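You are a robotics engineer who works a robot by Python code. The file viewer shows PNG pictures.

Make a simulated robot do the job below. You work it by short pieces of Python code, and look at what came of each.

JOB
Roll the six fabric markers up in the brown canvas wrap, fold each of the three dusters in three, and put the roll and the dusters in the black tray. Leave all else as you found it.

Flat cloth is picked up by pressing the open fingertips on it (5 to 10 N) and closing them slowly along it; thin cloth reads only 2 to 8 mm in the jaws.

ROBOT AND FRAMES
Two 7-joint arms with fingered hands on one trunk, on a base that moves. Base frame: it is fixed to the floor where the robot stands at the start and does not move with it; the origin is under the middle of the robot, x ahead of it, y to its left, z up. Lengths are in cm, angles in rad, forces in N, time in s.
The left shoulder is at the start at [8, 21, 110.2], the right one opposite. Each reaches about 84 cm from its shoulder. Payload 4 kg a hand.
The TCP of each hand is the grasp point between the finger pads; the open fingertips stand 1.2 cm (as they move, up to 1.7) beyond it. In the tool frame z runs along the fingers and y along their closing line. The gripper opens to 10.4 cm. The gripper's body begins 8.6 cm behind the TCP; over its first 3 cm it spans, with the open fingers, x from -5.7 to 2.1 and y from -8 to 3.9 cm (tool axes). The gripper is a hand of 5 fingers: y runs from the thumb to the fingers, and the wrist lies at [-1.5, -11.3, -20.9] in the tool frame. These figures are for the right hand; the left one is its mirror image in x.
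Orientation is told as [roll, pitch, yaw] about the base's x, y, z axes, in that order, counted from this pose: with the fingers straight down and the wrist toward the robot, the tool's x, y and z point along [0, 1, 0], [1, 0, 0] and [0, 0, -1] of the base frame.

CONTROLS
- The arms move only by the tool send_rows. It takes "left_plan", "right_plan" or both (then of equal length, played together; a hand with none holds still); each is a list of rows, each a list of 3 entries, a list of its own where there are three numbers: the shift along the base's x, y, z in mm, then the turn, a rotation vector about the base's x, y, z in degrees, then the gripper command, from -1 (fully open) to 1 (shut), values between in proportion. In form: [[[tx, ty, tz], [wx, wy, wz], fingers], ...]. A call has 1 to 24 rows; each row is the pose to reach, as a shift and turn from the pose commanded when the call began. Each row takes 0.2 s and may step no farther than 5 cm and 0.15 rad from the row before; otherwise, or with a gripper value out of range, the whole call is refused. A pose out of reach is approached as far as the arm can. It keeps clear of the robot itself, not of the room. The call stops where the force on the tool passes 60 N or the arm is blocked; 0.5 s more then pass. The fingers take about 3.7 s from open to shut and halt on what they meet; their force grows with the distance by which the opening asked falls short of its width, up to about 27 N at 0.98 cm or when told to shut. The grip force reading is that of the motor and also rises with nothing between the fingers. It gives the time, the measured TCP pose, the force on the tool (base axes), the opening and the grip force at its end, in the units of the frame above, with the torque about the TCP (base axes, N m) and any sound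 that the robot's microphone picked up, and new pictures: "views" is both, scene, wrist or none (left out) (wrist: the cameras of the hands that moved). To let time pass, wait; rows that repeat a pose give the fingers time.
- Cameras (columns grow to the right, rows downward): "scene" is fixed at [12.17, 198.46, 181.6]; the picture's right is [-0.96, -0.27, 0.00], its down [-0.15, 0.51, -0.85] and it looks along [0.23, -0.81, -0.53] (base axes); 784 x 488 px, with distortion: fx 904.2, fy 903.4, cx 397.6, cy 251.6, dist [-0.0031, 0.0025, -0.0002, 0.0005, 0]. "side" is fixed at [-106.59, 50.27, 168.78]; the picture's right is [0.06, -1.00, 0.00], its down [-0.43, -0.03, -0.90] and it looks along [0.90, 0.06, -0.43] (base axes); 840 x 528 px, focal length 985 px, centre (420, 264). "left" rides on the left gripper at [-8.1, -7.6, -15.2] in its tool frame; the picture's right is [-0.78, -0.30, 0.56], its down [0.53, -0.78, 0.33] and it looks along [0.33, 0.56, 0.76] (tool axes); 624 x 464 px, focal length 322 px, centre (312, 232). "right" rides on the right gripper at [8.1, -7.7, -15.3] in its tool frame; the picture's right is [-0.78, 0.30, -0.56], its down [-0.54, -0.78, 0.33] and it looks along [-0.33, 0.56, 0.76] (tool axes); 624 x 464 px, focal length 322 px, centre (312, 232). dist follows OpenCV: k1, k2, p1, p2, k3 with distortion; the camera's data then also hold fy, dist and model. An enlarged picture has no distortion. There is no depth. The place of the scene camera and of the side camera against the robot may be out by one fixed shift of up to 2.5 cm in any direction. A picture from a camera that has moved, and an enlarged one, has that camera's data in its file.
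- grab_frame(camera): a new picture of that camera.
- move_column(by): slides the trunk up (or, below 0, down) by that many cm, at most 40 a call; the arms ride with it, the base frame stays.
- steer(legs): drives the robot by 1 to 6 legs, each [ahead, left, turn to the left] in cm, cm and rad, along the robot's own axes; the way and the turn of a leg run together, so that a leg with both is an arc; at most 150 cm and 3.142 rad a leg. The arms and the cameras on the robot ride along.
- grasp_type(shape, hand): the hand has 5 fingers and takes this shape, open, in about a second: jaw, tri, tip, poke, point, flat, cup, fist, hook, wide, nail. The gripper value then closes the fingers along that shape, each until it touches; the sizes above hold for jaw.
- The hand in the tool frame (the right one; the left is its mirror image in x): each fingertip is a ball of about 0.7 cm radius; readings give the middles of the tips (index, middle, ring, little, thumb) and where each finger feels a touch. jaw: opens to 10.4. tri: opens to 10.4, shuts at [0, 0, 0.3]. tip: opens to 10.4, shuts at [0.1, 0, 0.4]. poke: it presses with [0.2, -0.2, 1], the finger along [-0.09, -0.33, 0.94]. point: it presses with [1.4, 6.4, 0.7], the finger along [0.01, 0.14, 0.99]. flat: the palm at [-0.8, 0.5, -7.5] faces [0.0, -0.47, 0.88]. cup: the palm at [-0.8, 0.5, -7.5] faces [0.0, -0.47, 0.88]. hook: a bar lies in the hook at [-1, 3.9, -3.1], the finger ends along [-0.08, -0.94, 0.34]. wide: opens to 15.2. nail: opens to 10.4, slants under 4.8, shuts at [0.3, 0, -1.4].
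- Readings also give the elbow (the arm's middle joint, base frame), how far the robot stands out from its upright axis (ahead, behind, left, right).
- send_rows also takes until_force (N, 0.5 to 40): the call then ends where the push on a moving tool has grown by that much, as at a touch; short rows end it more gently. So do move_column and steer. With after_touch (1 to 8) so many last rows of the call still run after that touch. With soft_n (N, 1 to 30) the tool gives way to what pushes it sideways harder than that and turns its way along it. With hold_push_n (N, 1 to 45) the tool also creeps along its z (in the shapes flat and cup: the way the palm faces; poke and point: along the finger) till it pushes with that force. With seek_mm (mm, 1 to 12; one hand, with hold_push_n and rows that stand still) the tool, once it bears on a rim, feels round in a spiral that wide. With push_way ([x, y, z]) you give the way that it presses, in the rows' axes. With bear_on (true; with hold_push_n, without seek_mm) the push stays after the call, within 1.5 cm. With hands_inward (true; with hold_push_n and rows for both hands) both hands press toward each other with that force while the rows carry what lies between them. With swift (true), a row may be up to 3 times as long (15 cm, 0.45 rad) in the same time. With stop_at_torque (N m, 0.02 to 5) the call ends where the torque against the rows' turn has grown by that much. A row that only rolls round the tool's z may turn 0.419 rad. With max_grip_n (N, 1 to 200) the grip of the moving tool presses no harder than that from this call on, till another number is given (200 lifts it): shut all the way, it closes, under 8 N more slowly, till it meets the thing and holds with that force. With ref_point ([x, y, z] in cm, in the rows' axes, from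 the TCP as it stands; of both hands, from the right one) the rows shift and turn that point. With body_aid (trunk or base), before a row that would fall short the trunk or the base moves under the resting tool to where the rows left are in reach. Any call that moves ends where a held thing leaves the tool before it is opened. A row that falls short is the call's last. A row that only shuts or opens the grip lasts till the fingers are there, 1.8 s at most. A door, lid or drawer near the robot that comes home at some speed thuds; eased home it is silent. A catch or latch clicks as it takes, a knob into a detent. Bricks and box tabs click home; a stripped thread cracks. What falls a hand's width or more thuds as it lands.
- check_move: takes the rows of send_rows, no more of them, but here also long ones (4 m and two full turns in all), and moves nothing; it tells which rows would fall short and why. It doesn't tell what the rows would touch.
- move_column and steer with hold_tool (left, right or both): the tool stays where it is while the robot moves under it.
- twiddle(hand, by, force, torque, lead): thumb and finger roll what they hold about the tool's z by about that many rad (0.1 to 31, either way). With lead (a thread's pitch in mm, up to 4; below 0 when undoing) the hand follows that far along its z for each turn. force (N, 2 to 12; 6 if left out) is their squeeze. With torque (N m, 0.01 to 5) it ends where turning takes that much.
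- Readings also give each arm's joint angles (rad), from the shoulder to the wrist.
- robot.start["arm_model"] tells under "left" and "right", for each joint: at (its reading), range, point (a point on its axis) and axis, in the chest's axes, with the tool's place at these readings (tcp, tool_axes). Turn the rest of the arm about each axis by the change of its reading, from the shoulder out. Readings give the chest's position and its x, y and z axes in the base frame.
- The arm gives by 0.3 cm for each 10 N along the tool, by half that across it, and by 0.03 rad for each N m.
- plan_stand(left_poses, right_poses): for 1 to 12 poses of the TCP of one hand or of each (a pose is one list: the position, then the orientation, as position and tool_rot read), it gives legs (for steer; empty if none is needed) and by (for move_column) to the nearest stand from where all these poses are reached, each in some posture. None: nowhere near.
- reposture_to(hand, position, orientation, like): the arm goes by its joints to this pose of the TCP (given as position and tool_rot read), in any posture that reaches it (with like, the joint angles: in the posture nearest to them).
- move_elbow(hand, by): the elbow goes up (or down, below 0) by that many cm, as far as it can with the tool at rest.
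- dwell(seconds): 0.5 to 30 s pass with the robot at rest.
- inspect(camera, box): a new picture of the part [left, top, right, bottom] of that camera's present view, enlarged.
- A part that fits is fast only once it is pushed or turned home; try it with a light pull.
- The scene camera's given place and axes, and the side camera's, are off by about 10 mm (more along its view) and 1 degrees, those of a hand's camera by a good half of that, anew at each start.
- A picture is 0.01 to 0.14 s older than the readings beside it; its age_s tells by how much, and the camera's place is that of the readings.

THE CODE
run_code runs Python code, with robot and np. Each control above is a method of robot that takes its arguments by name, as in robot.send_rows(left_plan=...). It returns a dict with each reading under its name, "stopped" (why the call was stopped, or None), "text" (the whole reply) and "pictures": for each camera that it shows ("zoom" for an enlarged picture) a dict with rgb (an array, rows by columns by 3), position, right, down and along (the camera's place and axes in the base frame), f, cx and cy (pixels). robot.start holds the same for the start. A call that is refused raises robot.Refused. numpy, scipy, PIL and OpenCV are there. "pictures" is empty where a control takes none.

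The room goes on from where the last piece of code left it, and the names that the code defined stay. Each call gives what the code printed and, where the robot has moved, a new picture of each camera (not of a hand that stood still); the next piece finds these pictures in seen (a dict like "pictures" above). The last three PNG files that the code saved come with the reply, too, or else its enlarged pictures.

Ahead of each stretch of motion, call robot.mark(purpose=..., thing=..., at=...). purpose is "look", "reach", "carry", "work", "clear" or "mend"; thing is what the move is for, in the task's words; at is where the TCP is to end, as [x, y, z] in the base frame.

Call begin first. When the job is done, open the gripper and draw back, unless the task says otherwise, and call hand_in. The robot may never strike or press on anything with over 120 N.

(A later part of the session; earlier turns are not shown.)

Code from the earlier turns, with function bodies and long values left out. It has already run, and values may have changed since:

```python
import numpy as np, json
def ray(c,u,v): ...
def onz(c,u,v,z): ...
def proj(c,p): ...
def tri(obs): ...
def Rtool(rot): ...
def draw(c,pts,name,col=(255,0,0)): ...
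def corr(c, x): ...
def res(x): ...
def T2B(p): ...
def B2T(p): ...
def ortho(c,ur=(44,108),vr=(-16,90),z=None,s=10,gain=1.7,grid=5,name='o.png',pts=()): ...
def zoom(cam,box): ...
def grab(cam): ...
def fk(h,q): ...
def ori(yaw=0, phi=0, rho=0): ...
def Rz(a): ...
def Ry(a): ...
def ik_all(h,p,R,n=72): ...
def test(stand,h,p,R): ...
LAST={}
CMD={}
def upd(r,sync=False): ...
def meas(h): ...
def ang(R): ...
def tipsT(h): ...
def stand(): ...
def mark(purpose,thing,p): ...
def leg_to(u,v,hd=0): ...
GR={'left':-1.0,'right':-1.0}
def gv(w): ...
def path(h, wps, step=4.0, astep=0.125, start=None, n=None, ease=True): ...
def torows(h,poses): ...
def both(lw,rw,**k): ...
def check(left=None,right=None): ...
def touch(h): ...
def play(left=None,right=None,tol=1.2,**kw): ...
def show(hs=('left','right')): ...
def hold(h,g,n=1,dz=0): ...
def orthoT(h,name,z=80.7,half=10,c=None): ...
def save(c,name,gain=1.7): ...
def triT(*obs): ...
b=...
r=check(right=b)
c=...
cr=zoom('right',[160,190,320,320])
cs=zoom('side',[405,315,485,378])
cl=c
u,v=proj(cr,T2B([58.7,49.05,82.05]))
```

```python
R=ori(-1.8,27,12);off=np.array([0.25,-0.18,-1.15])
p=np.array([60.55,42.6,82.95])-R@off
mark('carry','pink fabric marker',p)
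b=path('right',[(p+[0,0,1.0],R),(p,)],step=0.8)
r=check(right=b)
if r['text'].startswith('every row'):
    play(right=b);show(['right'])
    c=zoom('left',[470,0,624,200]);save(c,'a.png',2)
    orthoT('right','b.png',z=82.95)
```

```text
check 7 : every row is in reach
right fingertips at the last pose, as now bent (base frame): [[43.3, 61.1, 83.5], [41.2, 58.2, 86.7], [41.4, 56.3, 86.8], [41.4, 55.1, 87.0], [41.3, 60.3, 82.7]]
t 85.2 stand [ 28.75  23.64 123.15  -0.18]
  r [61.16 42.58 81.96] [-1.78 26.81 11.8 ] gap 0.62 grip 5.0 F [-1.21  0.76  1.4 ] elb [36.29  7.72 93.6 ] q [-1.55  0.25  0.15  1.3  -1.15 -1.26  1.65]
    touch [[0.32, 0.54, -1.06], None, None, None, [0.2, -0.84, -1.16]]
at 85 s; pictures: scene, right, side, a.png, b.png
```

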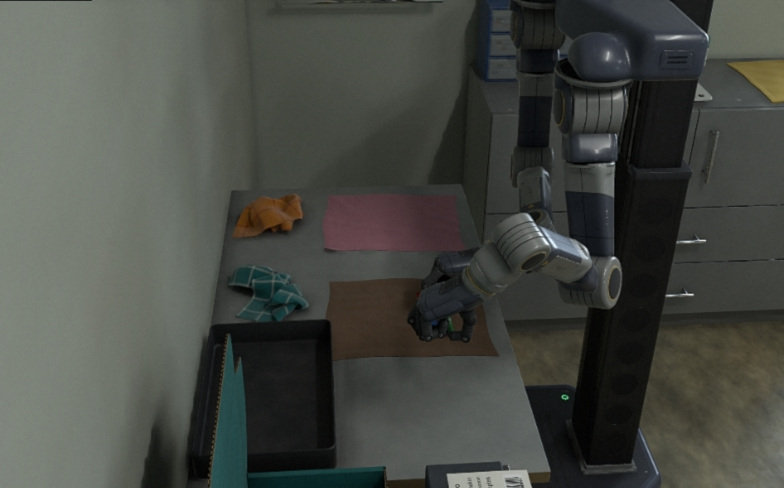

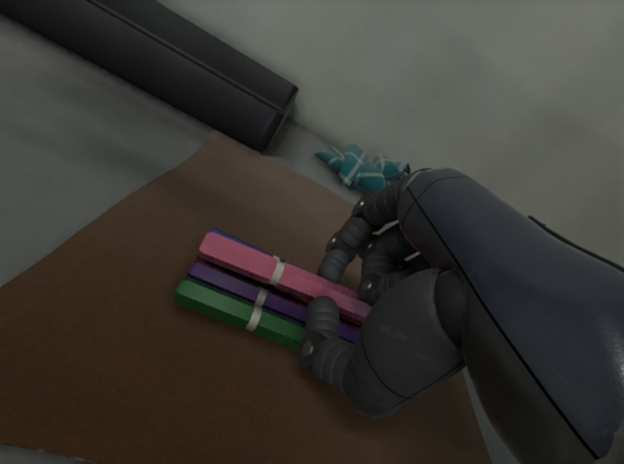

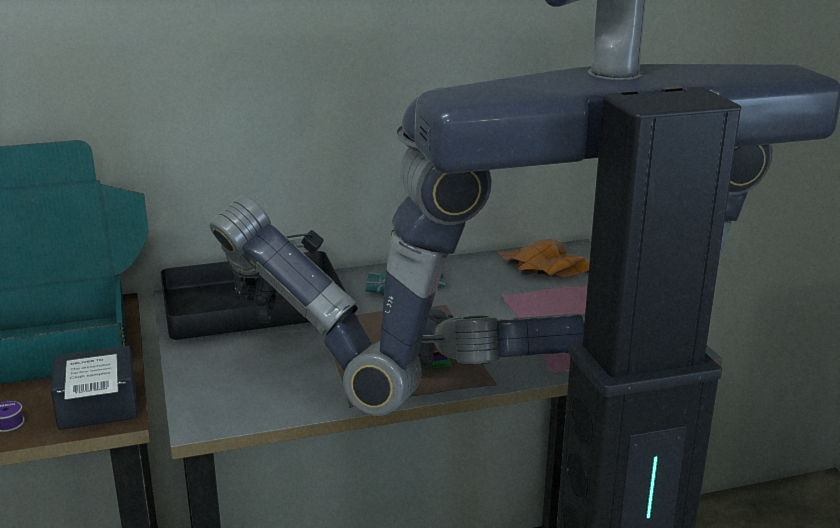

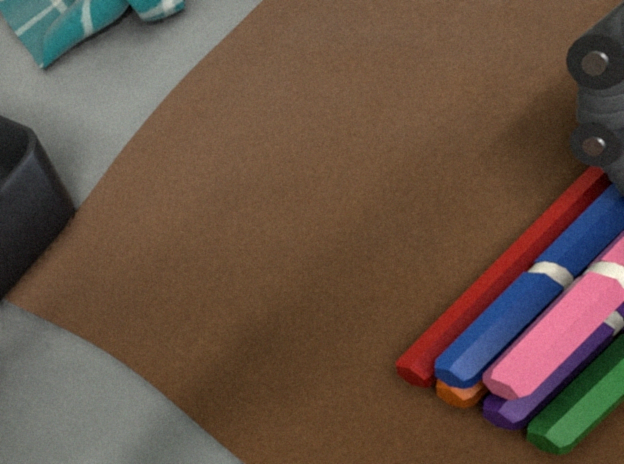

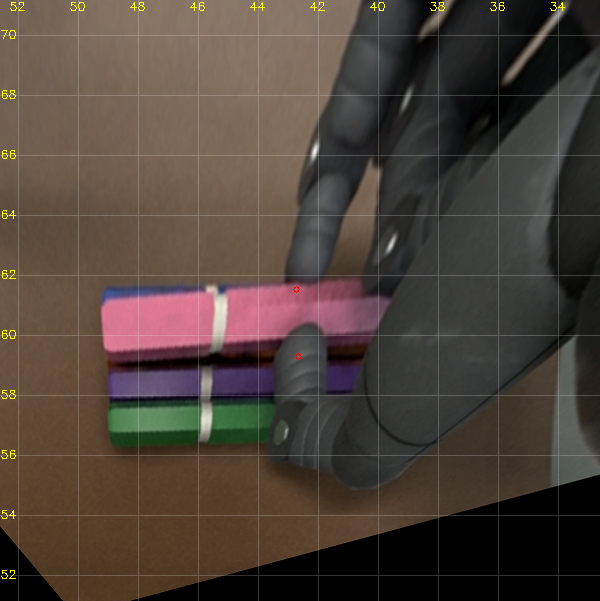

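```python
p,R=CMD['right']
mark('clear','pink fabric marker',[58,33,89])
play(right=[(p,R,gv(1.7)),(p+[0,0,0.15],R,gv(1.7))]);show(['right'])
c=zoom('left',[470,0,624,200]);save(c,'a.png',2)
print(triT((zoom('right',[160,190,320,320]),190,190),(c,505,385)))
orthoT('right','b.png',z=82.05)
```

```text
t 86.7 stand [ 28.75  23.64 123.15  -0.18]
  r [61.19 42.57 82.11] [-1.78 26.7  11.8 ] gap 1.73 grip 0.2 F [-0.77 -0.36  1.8 ] elb [36.29  7.72 93.6 ] q [-1.55  0.25  0.15  1.31 -1.15 -1.26  1.65]
(array([60.6 , 49.03, 82.75]), [0.02, 0.02])
at 87 s; pictures: scene, right, side, a.png, b.png
```

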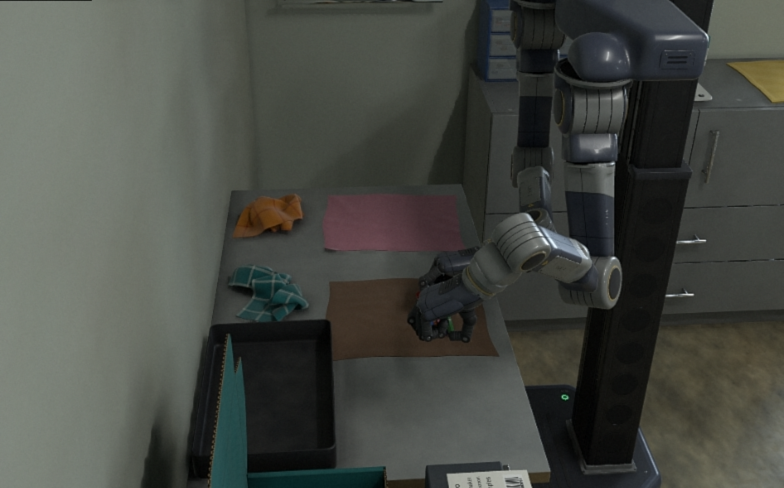

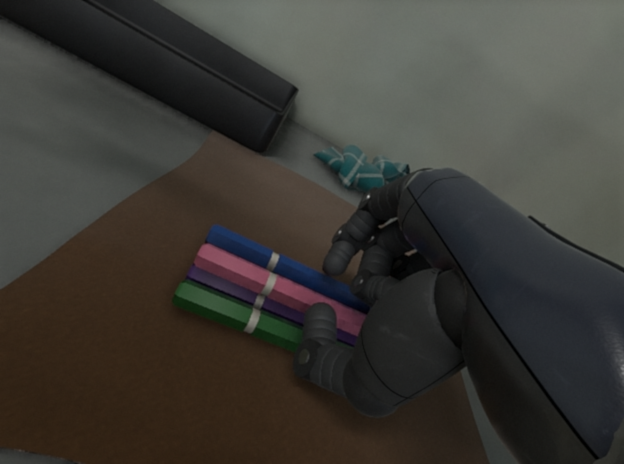

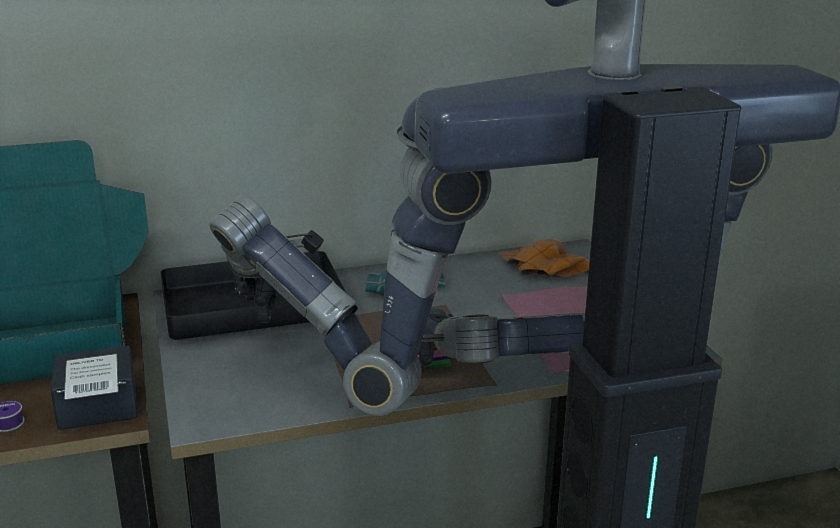

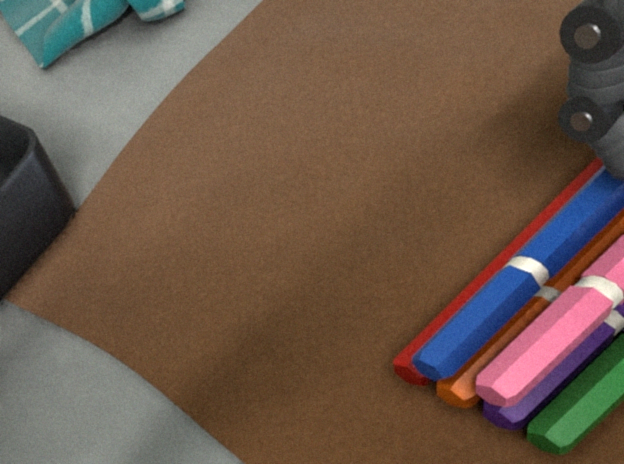

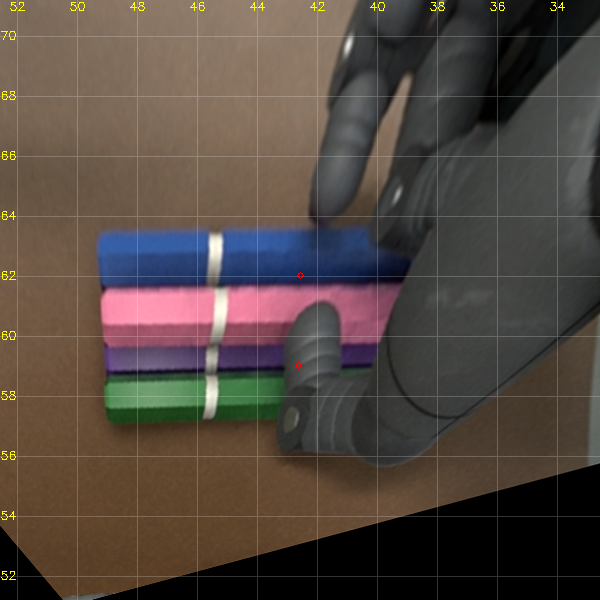

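```python
poses=[('right','edge',[54,32.5,81.3],ori(10)),('left','edge',[54,52.5,81.3],ori(-10)),('right','over',[66,32.5,83],ori(10,-35)),('left','over',[66,52.5,83],ori(-10,-35))]
for ph,u in [(45,60),(25,60),(0,61),(-30,62),(-50,62),(-60,62),(-50,68)]:poses.append(('right','r%d'%ph,[u,42.5,83],ori(0,ph)))
stands=[(12,42.5,123,0),(16,42.5,123,0),(20,42.5,123,0),(16,42.5,130,0),(20,42.5,130,0),(18,48,126,0)]
for h,n,p,R in poses:print(h[0],n.ljust(5),' | '.join(test(s,h,p,R).ljust(21) for s in stands))
```

```text
r edge  D32 m0.65 sw-40 ez98  | D29 m0.43 sw-49 ez101 | D27 m0.25 sw-60 ez104 | D35 m0.30 sw-49 ez107 | D33 m0.14 sw-60 ez109 | D29 m0.21 sw-60 ez106
l edge  D32 m0.63 sw40 ez98   | D29 m0.42 sw49 ez101  | D27 m0.24 sw59 ez104  | D35 m0.29 sw49 ez107  | D33 m0.12 sw59 ez110  | D32 m0.40 sw49 ez103 
r over  D53 m0.75 sw90 ez115  | D49 m0.75 sw90 ez115  | D45 m0.75 sw-90 ez115 | D52 m0.81 sw80 ez116  | D48 m0.79 sw-80 ez116 | D47 m0.75 sw-90 ez116
l over  D53 m0.75 sw90 ez115  | D49 m0.75 sw90 ez115  | D45 m0.76 sw90 ez115  | D52 m0.81 sw80 ez116  | D48 m0.80 sw80 ez116  | D50 m0.78 sw90 ez116 
r r45   D42 m0.64 sw-29 ez95  | D41 m0.44 sw-40 ez97  | D40 m0.32 sw-49 ez98  | D47 m0.51 sw-29 ez102 | D46 m0.35 sw-40 ez103 | D41 m0.13 sw-60 ez103
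r r25   D39 m1.08 sw0 ez93    | D37 m0.67 sw-29 ez95  | D35 m0.49 sw-40 ez97  | D42 m0.62 sw-29 ez102 | D40 m0.43 sw-40 ez104 | D35 m0.29 sw-49 ez102
r r0    D41 m0.75 sw9 ez94    | D38 m0.68 sw9 ez94    | D35 m0.62 sw0 ez93    | D42 m0.87 sw0 ez100   | D39 m0.84 sw0 ez100   | D35 m0.79 sw0 ez96   
r r-30  D50 m0.78 sw-90 ez115 | D46 m0.77 sw-90 ez115 | D43 m0.74 sw-90 ez115 | D49 m0.82 sw-80 ez116 | D46 m0.79 sw-80 ez115 | D44 m0.73 sw-80 ez113
r r-50  D57 m0.59 sw-100 ez116 | D54 m0.65 sw-100 ez116 | D50 m0.67 sw-100 ez117 | D57 m0.70 sw-100 ez119 | D53 m0.73 sw-90 ez118 | D51 m0.65 sw-100 ez118
r r-60  D61 NO                | D58 m0.51 sw-110 ez116 | D54 m0.55 sw-100 ez115 | D61 NO                | D57 m0.62 sw-100 ez118 | D55 m0.56 sw-100 ez116
r r-50  D63 NO                | D59 m0.49 sw-110 ez116 | D56 m0.62 sw-100 ez116 | D62 NO                | D58 m0.63 sw-100 ez119 | D57 m0.65 sw-100 ez117
at 87 s; pictures: none, as the robot has not moved
```

```python
s=stand();d=np.array([15-s[0],42.5-s[1],0]);print(d)
tl=np.array([54.5,54,89.])-d;tr=np.array([54.5,31,89.])-d
mark('reach','brown canvas wrap',[54.5,31,89])
p,R=CMD['right']
a,b=both([([64.5,62,92],),(tl,ori(-12))],[(p+[-0.5,0,3.0],),([63,33,89],ori(5,10,5)),(tr,ori(12))])
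r=check(a,b);print([round(float(np.linalg.norm(x[0]-y[0])),1) for x,y in zip(a,b)])
if r['text'].startswith('every row'):
    play(a,b)
    upd(robot.steer(legs=[leg_to(15,42.5)]),True)
    for h in ['left','right']:
        r=upd(robot.grasp_type(shape='jaw',hand=h));GR[h]=-1
    show()
    c=zoom('side',[300,280,520,420]);save(c,'a.png',2)
    orthoT('left','b.png',z=80.2,half=16);orthoT('right','c.png',z=80.2,half=16)
```

```text
[-13.75  18.86   0.  ]
check 11 : every row is in reach
left fingertips at the last pose, as now bent (base frame): [[54.0, 56.3, 90.3], [51.7, 57.0, 93.8], [51.2, 58.6, 94.6], [50.9, 59.7, 95.2], [50.4, 55.8, 90.5]]
right fingertips at the last pose, as now bent (base frame): [[61.2, 35.7, 90.3], [60.1, 33.7, 93.8], [60.7, 32.1, 94.7], [61.3, 31.1, 95.4], [58.4, 34.0, 90.5]]
[23.5, 20.8, 20.5, 20.6, 21.0, 21.3, 21.7, 22.0, 22.4, 22.8, 23.0]
t 94.0 stand [ 15.08  42.47 123.12  -0.87]
  l [54.77 53.95 89.01] [-12.1   -0.17   0.  ] gap 9.38 grip 0.0 F [ 0.07  1.67 -0.5 ] elb [18.52 57.96 93.9 ] q [ 1.09 -0.21 -1.22  2.15 -0.11 -1.44 -0.17]
  r [54.69 30.99 88.92] [12.03 -0.29  0.  ] gap 9.48 grip 0.1 F [ 0.57  0.11 -0.2 ] elb [20.1  19.42 93.2 ] q [-0.96 -0.05  0.65  2.13 -0.03 -1.45  0.09]
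at 95 s; pictures: scene, right, left, side, a.png, b.png, c.png
```

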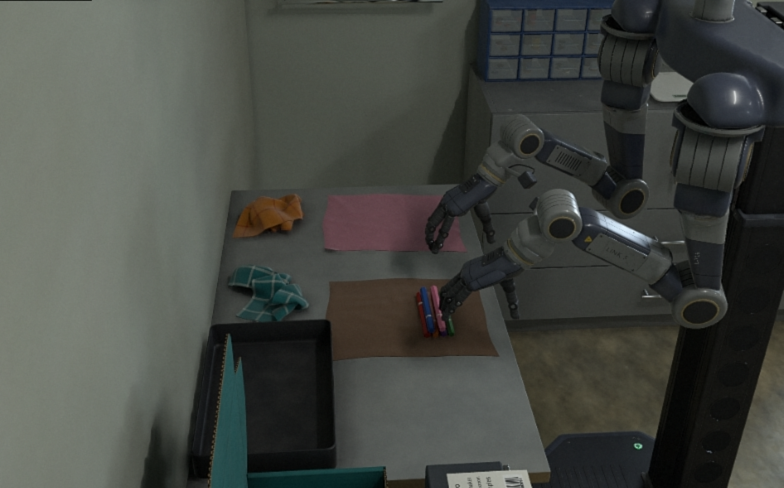

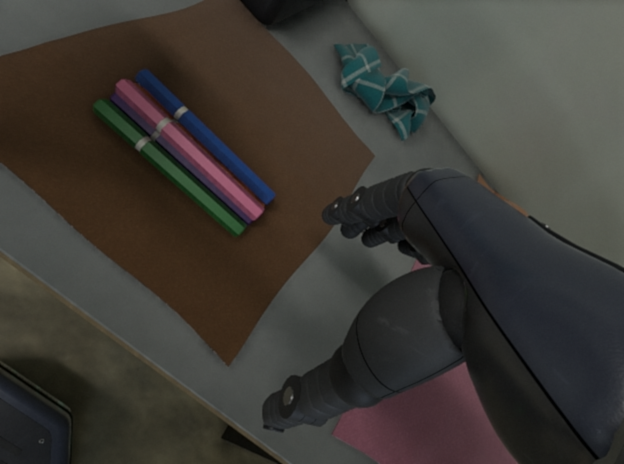

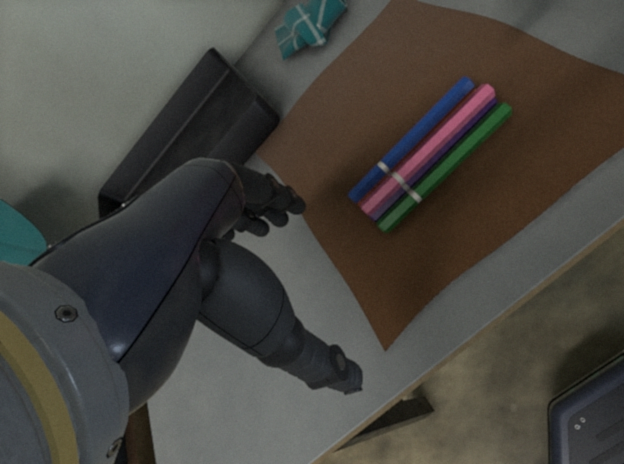

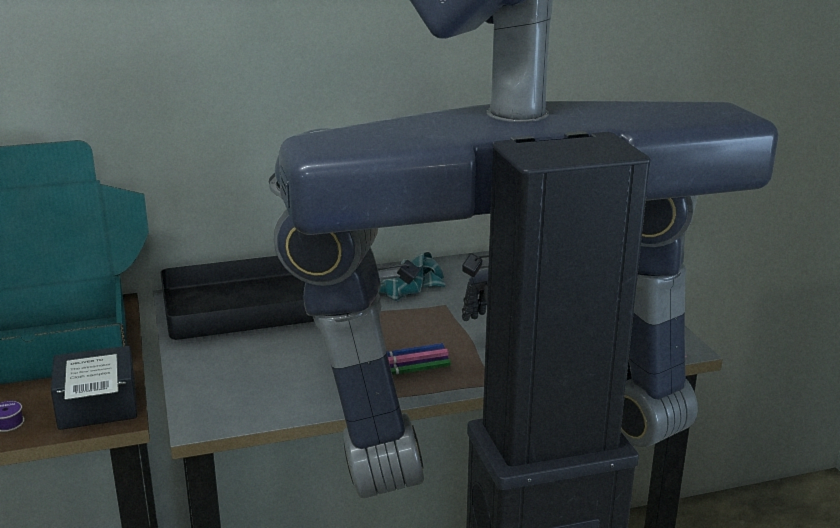

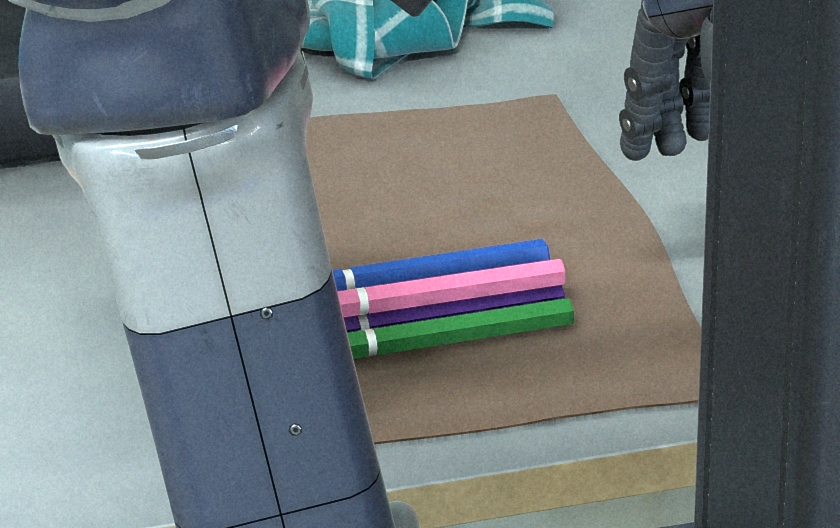

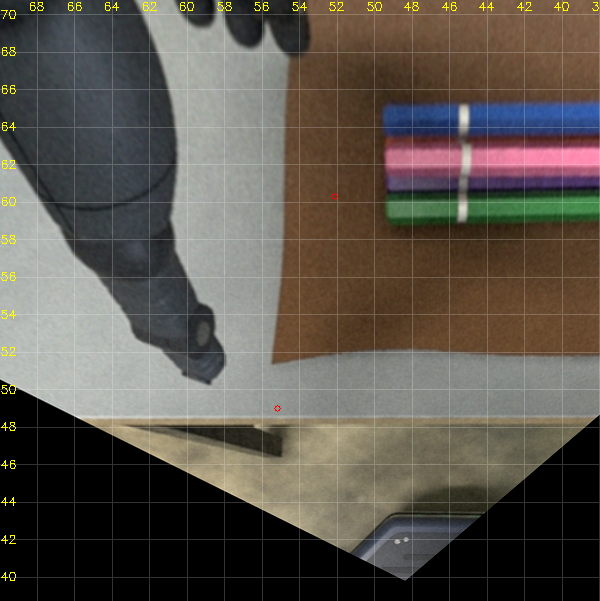

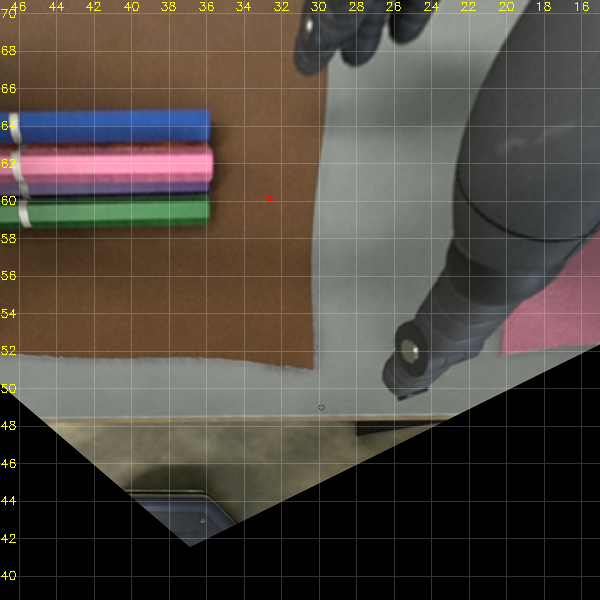

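```python
mark('reach','brown canvas wrap',[54.6,33.2,81.4])
a,b=both([([55.0,52.2,81.9],ori(-10),gv(3.5))],[([54.6,33.2,81.9],ori(10),gv(3.5))],step=0.7)
r=check(a,b)
if r['text'].startswith('every row'):
    play(a,b,max_grip_n=15)
    play(hold('left',gv(3.5),5),hold('right',gv(3.5),5),hold_push_n=6);show()
    for h in ['left','right']:print(tipsT(h))
    orthoT('left','b.png',z=80.2);orthoT('right','c.png',z=80.2)
```

```text
check 12 : every row is in reach
left fingertips at the last pose, as now bent (base frame): [[39.8, 68.1, 81.6], [39.6, 69.8, 81.5], [39.4, 71.4, 81.9], [38.9, 72.9, 83.8], [28.2, 66.7, 81.8]]
right fingertips at the last pose, as now bent (base frame): [[44.8, 53.1, 81.6], [45.8, 51.7, 81.5], [46.6, 50.3, 81.9], [47.1, 48.7, 83.8], [35.0, 46.8, 81.8]]
  > ['left_mean force: [-0.29, 1.01, 0.98]', 'right_mean force: [0.5, -1.13, 3.53]']
t 99.0 stand [ 15.08  42.47 123.13  -0.87]
  l [55.01 52.11 81.27] [-10.2   -0.11  -0.11] gap 3.43 grip 0.1 F [0.59 0.74 1.2 ] elb [14.75 54.   95.9 ] q [ 0.95 -0.39 -0.99  1.95 -0.19 -1.09 -0.23]
  r [54.64 33.1  81.27] [10.02  0.11 -0.11] gap 3.5 grip 0.1 F [-0.45 -1.54  6.6 ] elb [18.27 15.83 93.9 ] q [-1.   -0.18  0.52  1.94 -0.12 -1.17  0.34]
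[[57.32 51.06 80.86]
 [57.6  52.73 80.88]
 [57.93 54.42 81.28]
 [58.44 55.86 82.42]
 [52.4  52.59 80.99]]
[[56.92 34.1  80.94]
 [57.2  32.46 80.84]
 [57.54 30.83 81.23]
 [58.14 29.36 82.49]
 [52.02 32.63 80.94]]
at 99 s; pictures: scene, right, left, side, b.png, c.png
```

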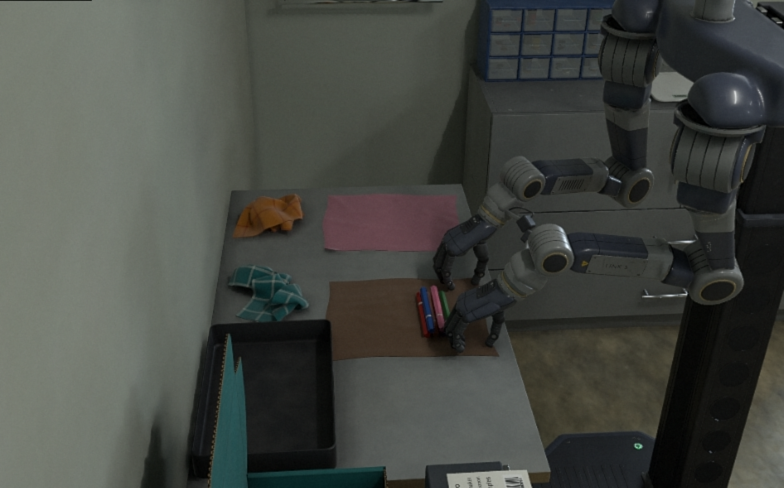

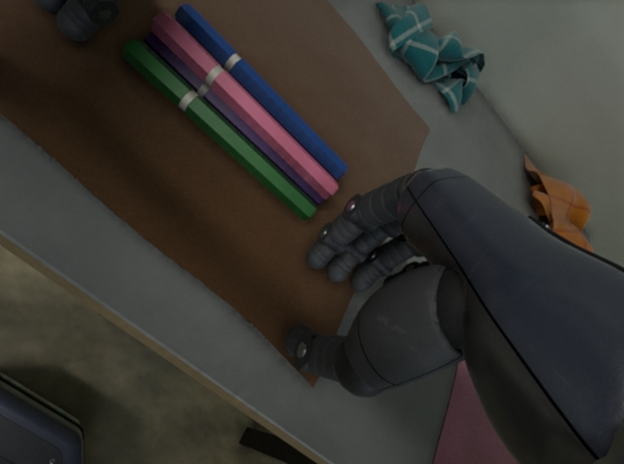

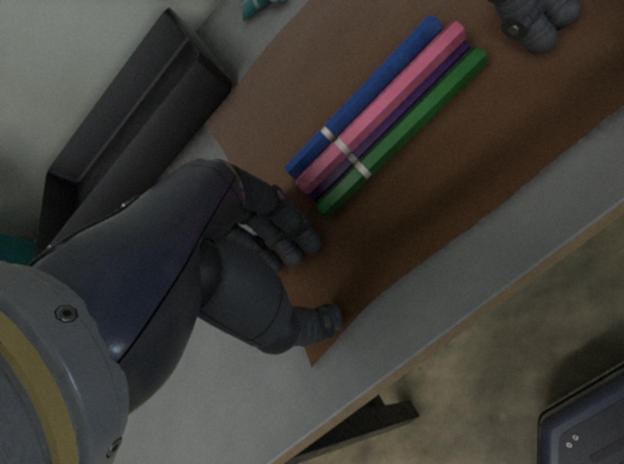

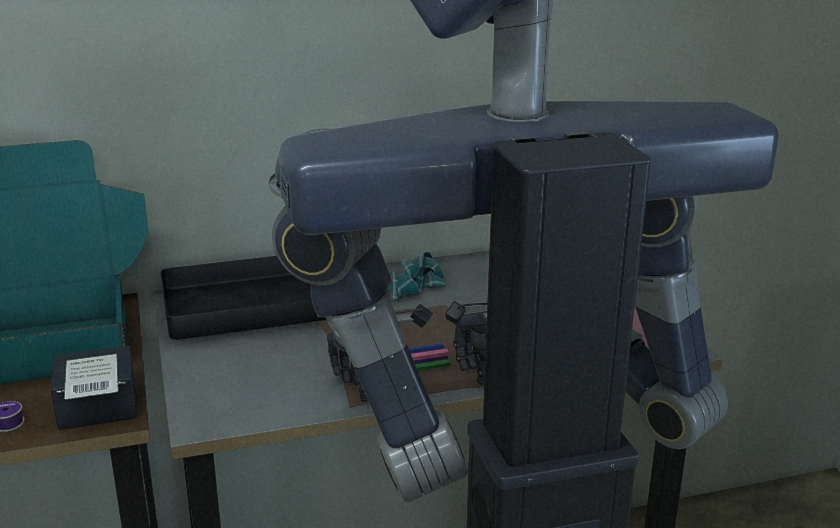

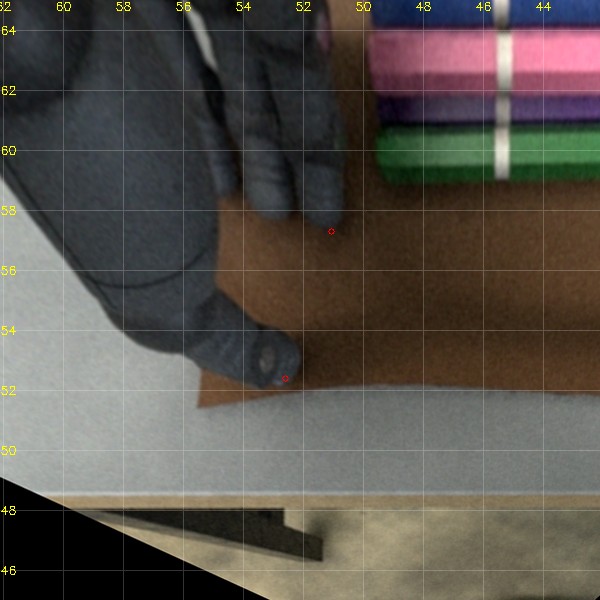

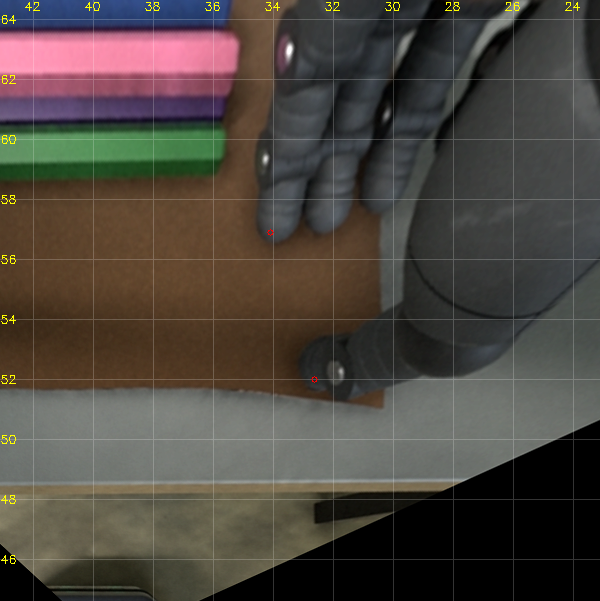

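```python
def pinch(hs,w0,push=7,n=8,pre=3,**kw):
    pl={}
    for h in hs:
        p,R=CMD[h];pl[h]=[(p,R,gv(w0))]*pre+[(p,R,g) for g in np.linspace(gv(w0),1,n+1)[1:]]+[(p,R,1)]
    return play(**pl,hold_push_n=push,**kw)
mark('work','brown canvas wrap',[54.6,33.2,81.2])
pinch(['left','right'],3.5);show()
for h in ['left','right']:print(np.array(LAST[h+'_fingertips']))
c=zoom('scene',[420,260,540,370]);save(c,'a.png',2)
c=zoom('right',[180,200,420,400]);save(c,'b.png',2.2)
c=zoom('left',[200,190,440,390]);save(c,'c.png',2.2)
```

```text
!! left off by 0.21 0.007
!! right off by 0.17 0.002
  > ['left_mean force: [0.82, 1.22, 5.56]', 'right_mean force: [0.25, 0.45, 6.2]', 'stopped in row 8 (left hand): the held thing left the tool; the commanded pose is now the measured one']
t 101.8 stand [ 15.08  42.47 123.11  -0.87]
  l [55.13 52.05 81.12] [-10.2    0.29  -0.17] gap 1.22 grip 13.1 F [-0.02  1.71 -1.1 ] elb [14.66 54.04 95.9 ] q [ 0.95 -0.4  -0.99  1.95 -0.18 -1.08 -0.23]
  r [54.73 33.16 81.14] [10.02  0.23 -0.11] gap 1.1 grip 10.5 F [0.19 1.1  2.7 ] elb [18.27 15.83 93.9 ] q [-1.   -0.18  0.52  1.93 -0.12 -1.16  0.34]
[[-0.62  0.9   0.16]
 [ 1.13  1.19  0.31]
 [ 2.82  1.01 -0.05]
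 [ 4.29  1.2  -1.21]
 [-0.02 -0.33 -0.1 ]]
[[ 0.62  0.94  0.35]
 [-1.07  1.07  0.11]
 [-2.7   0.86 -0.02]
 [-4.37  1.05 -1.24]
 [ 0.16 -0.31 -0.04]]
at 102 s; pictures: scene, right, left, side, a.png, b.png, c.png
```

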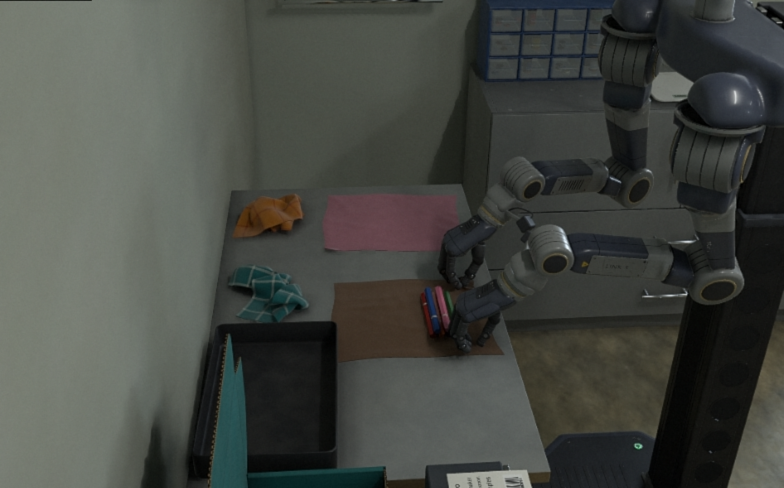

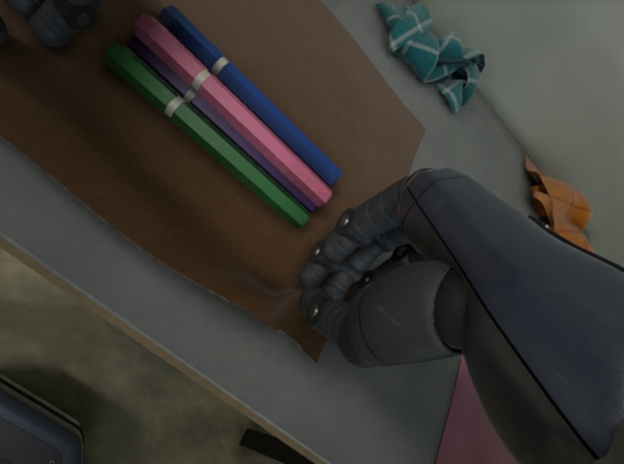

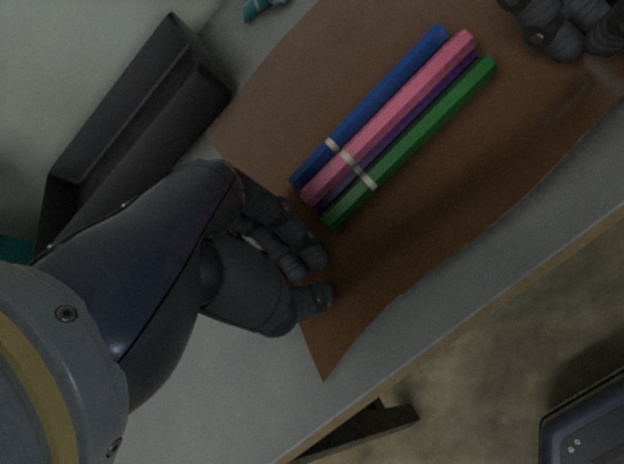

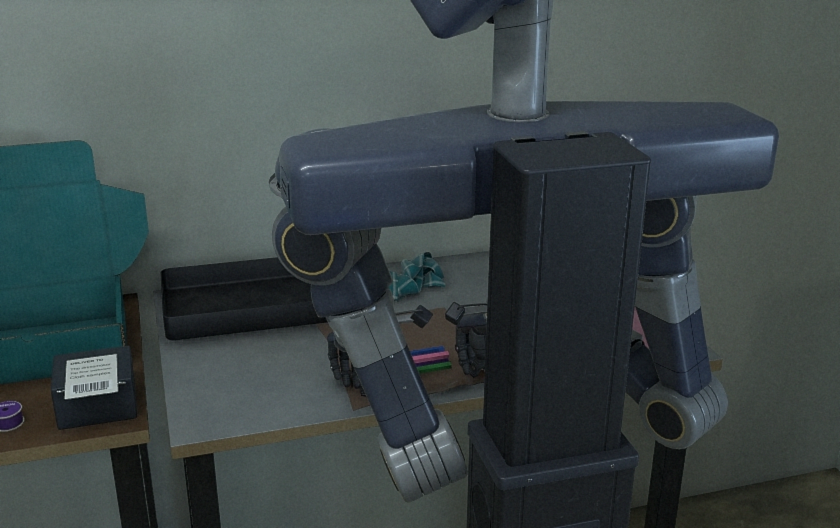

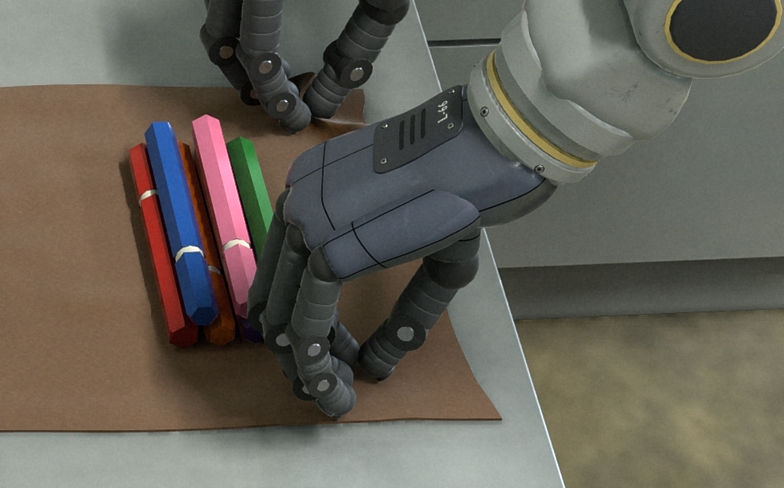

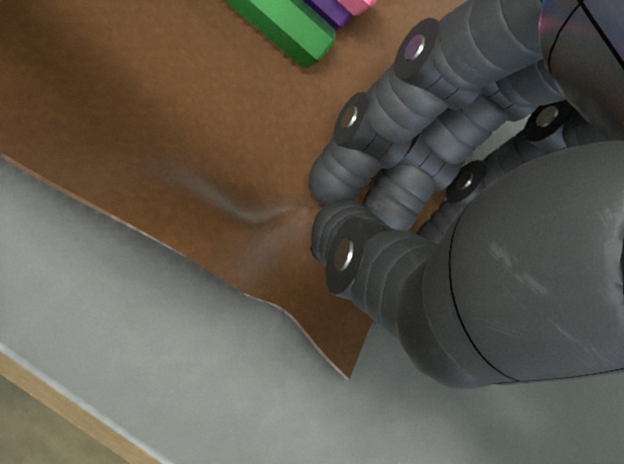

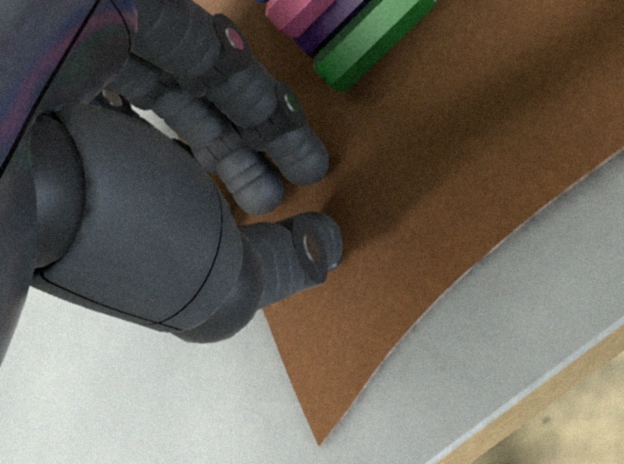

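```python
c=zoom('scene',[130,170,640,488]);ortho(c,name='a.png')
c=zoom('left',[130,0,330,200]);save(c,'b.png',2.2)
c=zoom('side',[150,240,370,350]);save(c,'c.png',2.2)
print(LAST['text'])
```

```text
t: 101.8
left_position: [34.14, 67.7, 81.12]
left_tool_rot: [-0.003, -0.005, 0.169]
left_wrist_force: [-0.6, 1.6, -1.1]
left_mean force: [0.82, 1.22, 5.56]
left_wrist_torque: [-0.26, -0.11, -0.22]
left_finger_gap: 1.22
left_grip_force: 13.1
left_shape: jaw
left_fingertips: [[-0.62, 0.9, 0.16], [1.13, 1.19, 0.31], [2.82, 1.01, -0.05], [4.29, 1.2, -1.21], [-0.02, -0.33, -0.1]]
left_joint angles: [0.946, -0.396, -0.988, 1.948, -0.185, -1.077, -0.234]
left_elbow: [-4.6, 55.8, 95.9]
right_position: [40.19, 49.8, 81.14]
right_tool_rot: [-0.002, -0.004, 0.522]
right_wrist_force: [-0.2, 1.1, 2.7]
right_mean force: [0.25, 0.45, 6.2]
right_wrist_torque: [-0.06, 0.13, -0.01]
right_finger_gap: 1.1
right_grip_force: 10.5
right_shape: jaw
right_fingertips: [[0.62, 0.94, 0.35], [-1.07, 1.07, 0.11], [-2.7, 0.86, -0.02], [-4.37, 1.05, -1.24], [0.16, -0.31, -0.04]]
right_joint angles: [-1.004, -0.176, 0.522, 1.934, -0.12, -1.164, 0.34]
right_elbow: [11.8, 21.1, 93.9]
left joints allow a turn about the tool's z of: [4.014, -2.094]
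right joints allow a turn about the tool's z of: [3.491, -1.745]
trunk travel left (down, up): [-60.6, 23.4]
robot x, y, heading: [-0.27, 45.07, 0.332]
stands out: [45.0, 27.0, 30.0, 33.0]
chest position: [0.04, 44.94, 123.11]
chest axes: [[0.945, 0.3272, -0.0011], [-0.3272, 0.945, 0.0002], [0.0011, 0.0002, 1.0]]
stopped in row 8 (left hand): the held thing left the tool; the commanded pose is now the measured one
at 102 s; pictures: a.png, b.png, c.png
```

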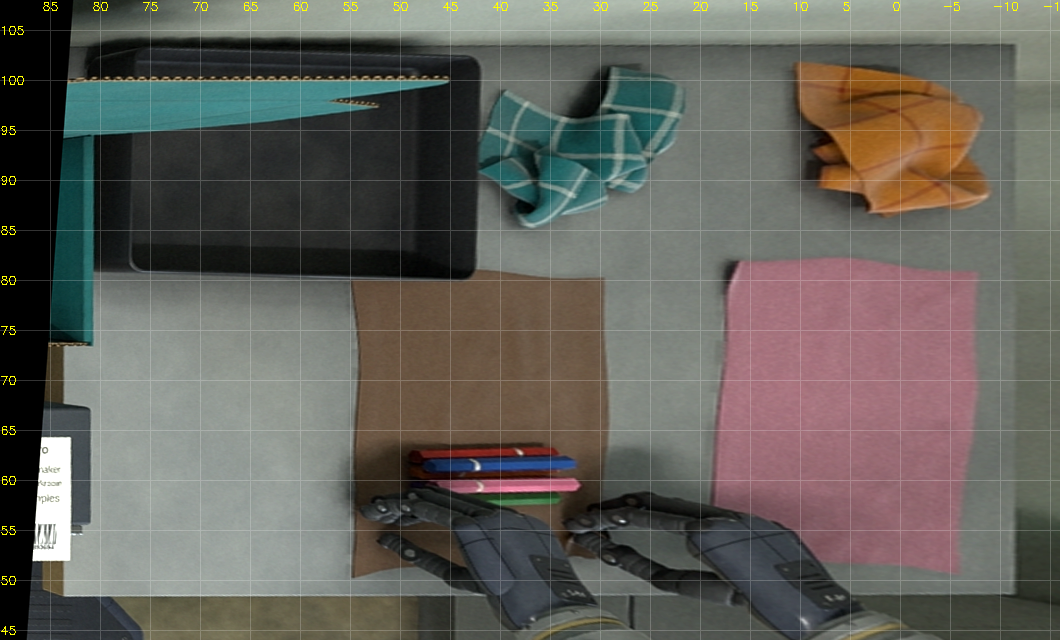

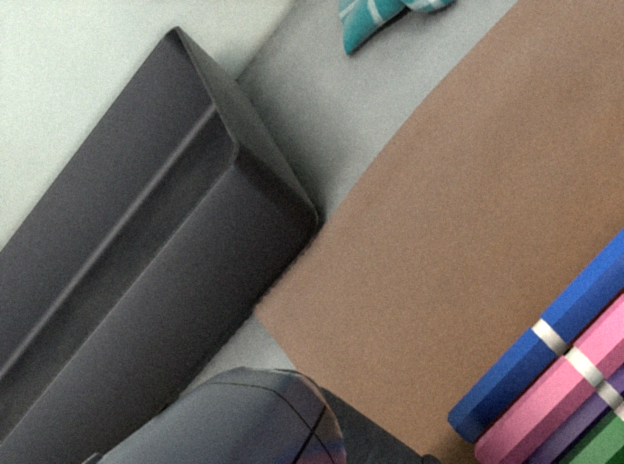

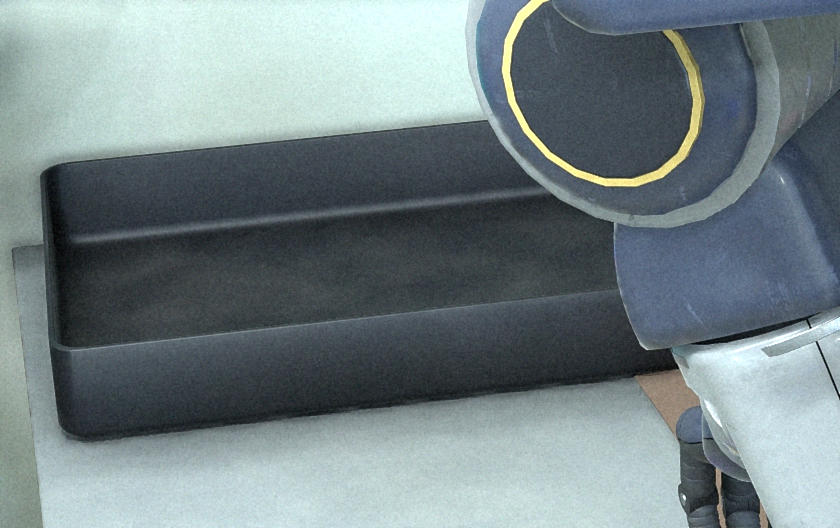

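```python
mark('mend','black tray',[75.3,51.5,82.2])
p,R=CMD['left'];GR['left']=0.75
pr,Rr_=CMD['right']
a=path('left',[(p+[0,0,2.5],None,0.6),([60,53,88],ori(-5,10),gv(3.5)),([73,51.8,86.5],ori(0,20),gv(5)),([75.2,51.5,83.2],None,gv(5))],step=3)
b=[(pr,Rr_,1)]
r=check(a,b)
if r['text'].startswith('every row'):
    play(a,b);show()
    print(tipsT('left'))
    c=zoom('scene',[290,270,450,380]);save(c,'a.png',2)
    orthoT('left','b.png',z=80.2)
    c=zoom('right',[180,200,420,400]);save(c,'c.png',2.2)
```

```text
check 10 : left hand would fall short: row 9, 10 (row 9: joint 1 at its end (1 is at the shoulder); short by 1.9 cm and 0.0 rad; another posture of the arm reaches the last pose; with body_aid the robot looks for a place from which the rows are in reach)
left fingertips at the last pose, as now bent (base frame): [[54.6, 73.9, 83.2], [54.0, 75.5, 83.2], [53.4, 77.1, 83.6], [52.7, 78.3, 84.8], [52.2, 73.7, 82.5]]
right fingertips at the last pose, as now bent (base frame): [[40.7, 50.8, 80.8], [41.5, 49.3, 80.8], [42.1, 47.8, 81.1], [43.1, 46.5, 82.3], [39.8, 49.7, 81.1]]
at 102 s; pictures: scene, side
```

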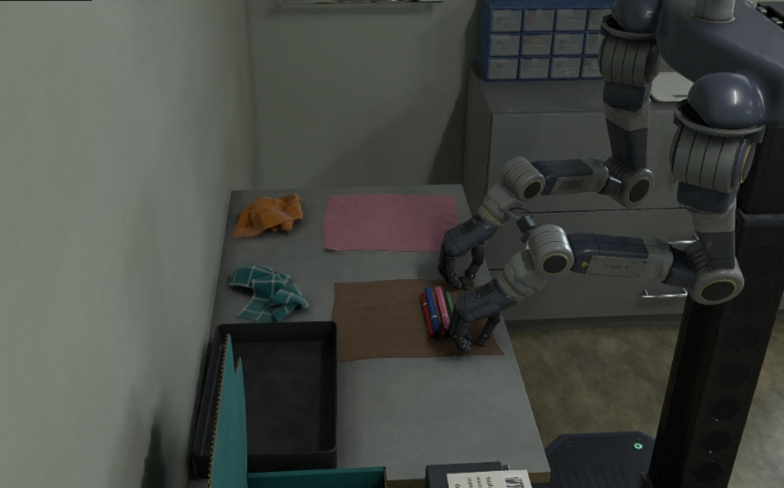

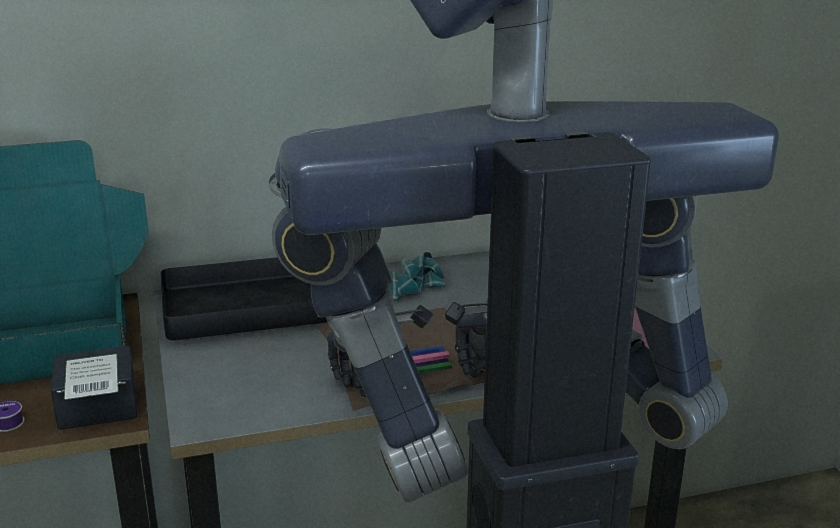

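```python
def chk(left=None,right=None,**kw):
    pl={h:list(v) for h,v in [('left',left),('right',right)] if v};N=max(len(v) for v in pl.values())
    for h in pl:pl[h]=pl[h]+[pl[h][-1]]*(N-len(pl[h]))
    idx=np.unique(np.linspace(0,N-1,min(N,24)).round().astype(int))
    r=robot.check_move(**{h+'_plan':torows(h,[v[i] for i in idx]) for h,v in pl.items()})
    t=[l for l in r['text'].split('\n') if 'fingertips at' not in l]
    ok=t[0].startswith('every row')
    if not ok:print('check',N,' '.join(t)[:420])
    return ok
p,R=CMD['left']
for vv,yy,zz in [(56,-5,88),(60,-10,88),(60,-25,89),(53,-25,88),(53,0,92),(64,-10,89)]:
    a=path('left',[(p+[0,0,2.5],None,0.6),([62,vv,zz],ori(yy,5),gv(3.5)),([73,51.8+(vv-52)*.2,86.5],ori(yy*.4,17),gv(5)),([75.2,51.5,83.2],ori(0,20),gv(5))],step=3)
    print(vv,yy,zz,chk(a))
```

```text
56 -5 88 True
60 -10 88 True
60 -25 89 True
53 -25 88 True
check 12 left hand would fall short: row 10, 11, 12 (row 10: joint 1 at its end (1 is at the shoulder); short by 1.8 cm and 0.035 rad; another posture of the arm reaches the last pose; with body_aid the robot looks for a place from which the rows are in reach)
53 0 92 False
64 -10 89 True
at 102 s; pictures: scene, side
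```

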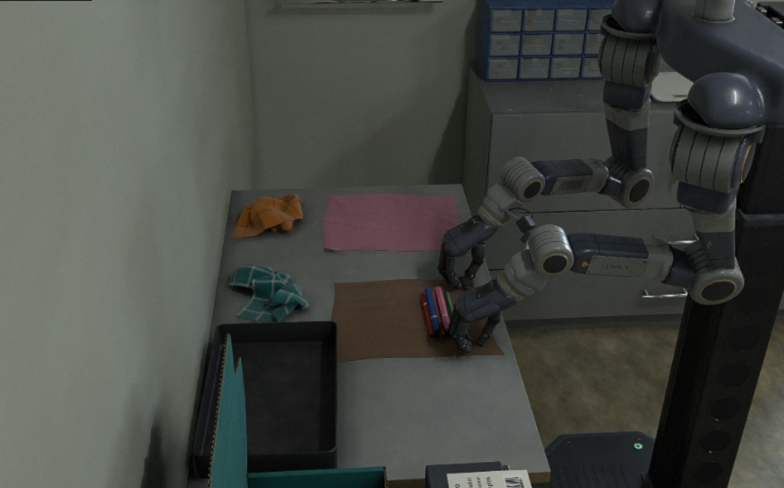

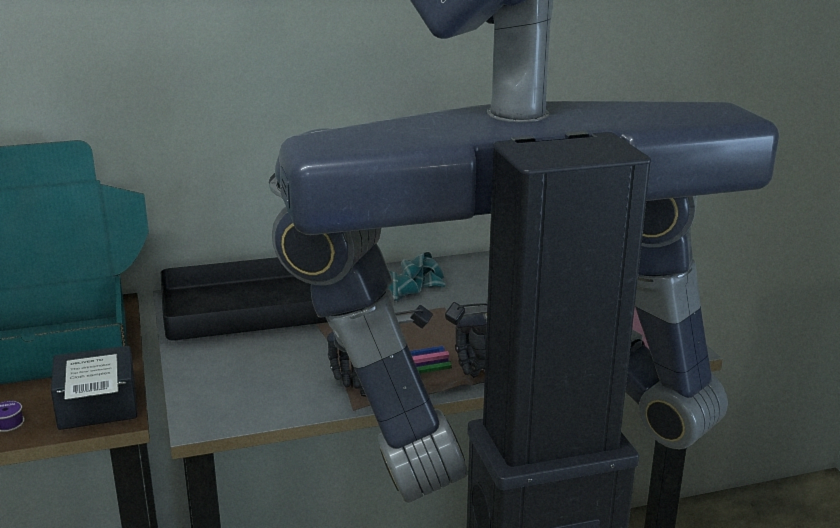

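```python
a=path('left',[(p+[0,0,2.5],None,0.6),([62,58,88],ori(-18,5),gv(3.5)),([73,53,86.5],ori(-6,17),gv(5)),([75.2,51.5,83.2],ori(0,20),gv(5))],step=3)
b=[(pr,Rr_,1)]
if chk(a,b):
    play(a,b);show()
    print(tipsT('left'))
    c=zoom('scene',[290,270,450,380]);save(c,'a.png',2)
    orthoT('left','b.png',z=80.2)
    c=zoom('right',[180,200,420,400]);save(c,'c.png',2.2)
```

```text
t 104.9 stand [ 15.08  42.47 123.11  -0.87]
  l [75.21 51.49 83.26] [ 0.11 20.   -0.17] gap 4.9 grip 0.0 F [-1.04  1.23  0.9 ] elb [32.21 69.06 94.9 ] q [ 0.45  0.39 -0.99  1.43 -0.3  -0.83  0.78]
    touch [None, [1.18, 4.97, -0.09], None, None, None]
  r [54.73 33.23 81.2 ] [10.02  0.29 -0.11] gap 0.3 grip 14.3 F [0.73 0.27 5.2 ] elb [18.27 15.83 93.9 ] q [-1.   -0.18  0.52  1.94 -0.12 -1.16  0.34]
[[78.27 50.84 83.96]
 [78.34 52.68 83.99]
 [78.32 54.33 84.35]
 [78.   55.74 85.55]
 [72.31 51.58 81.83]]
at 105 s; pictures: scene, right, left, side, a.png, b.png, c.png
```

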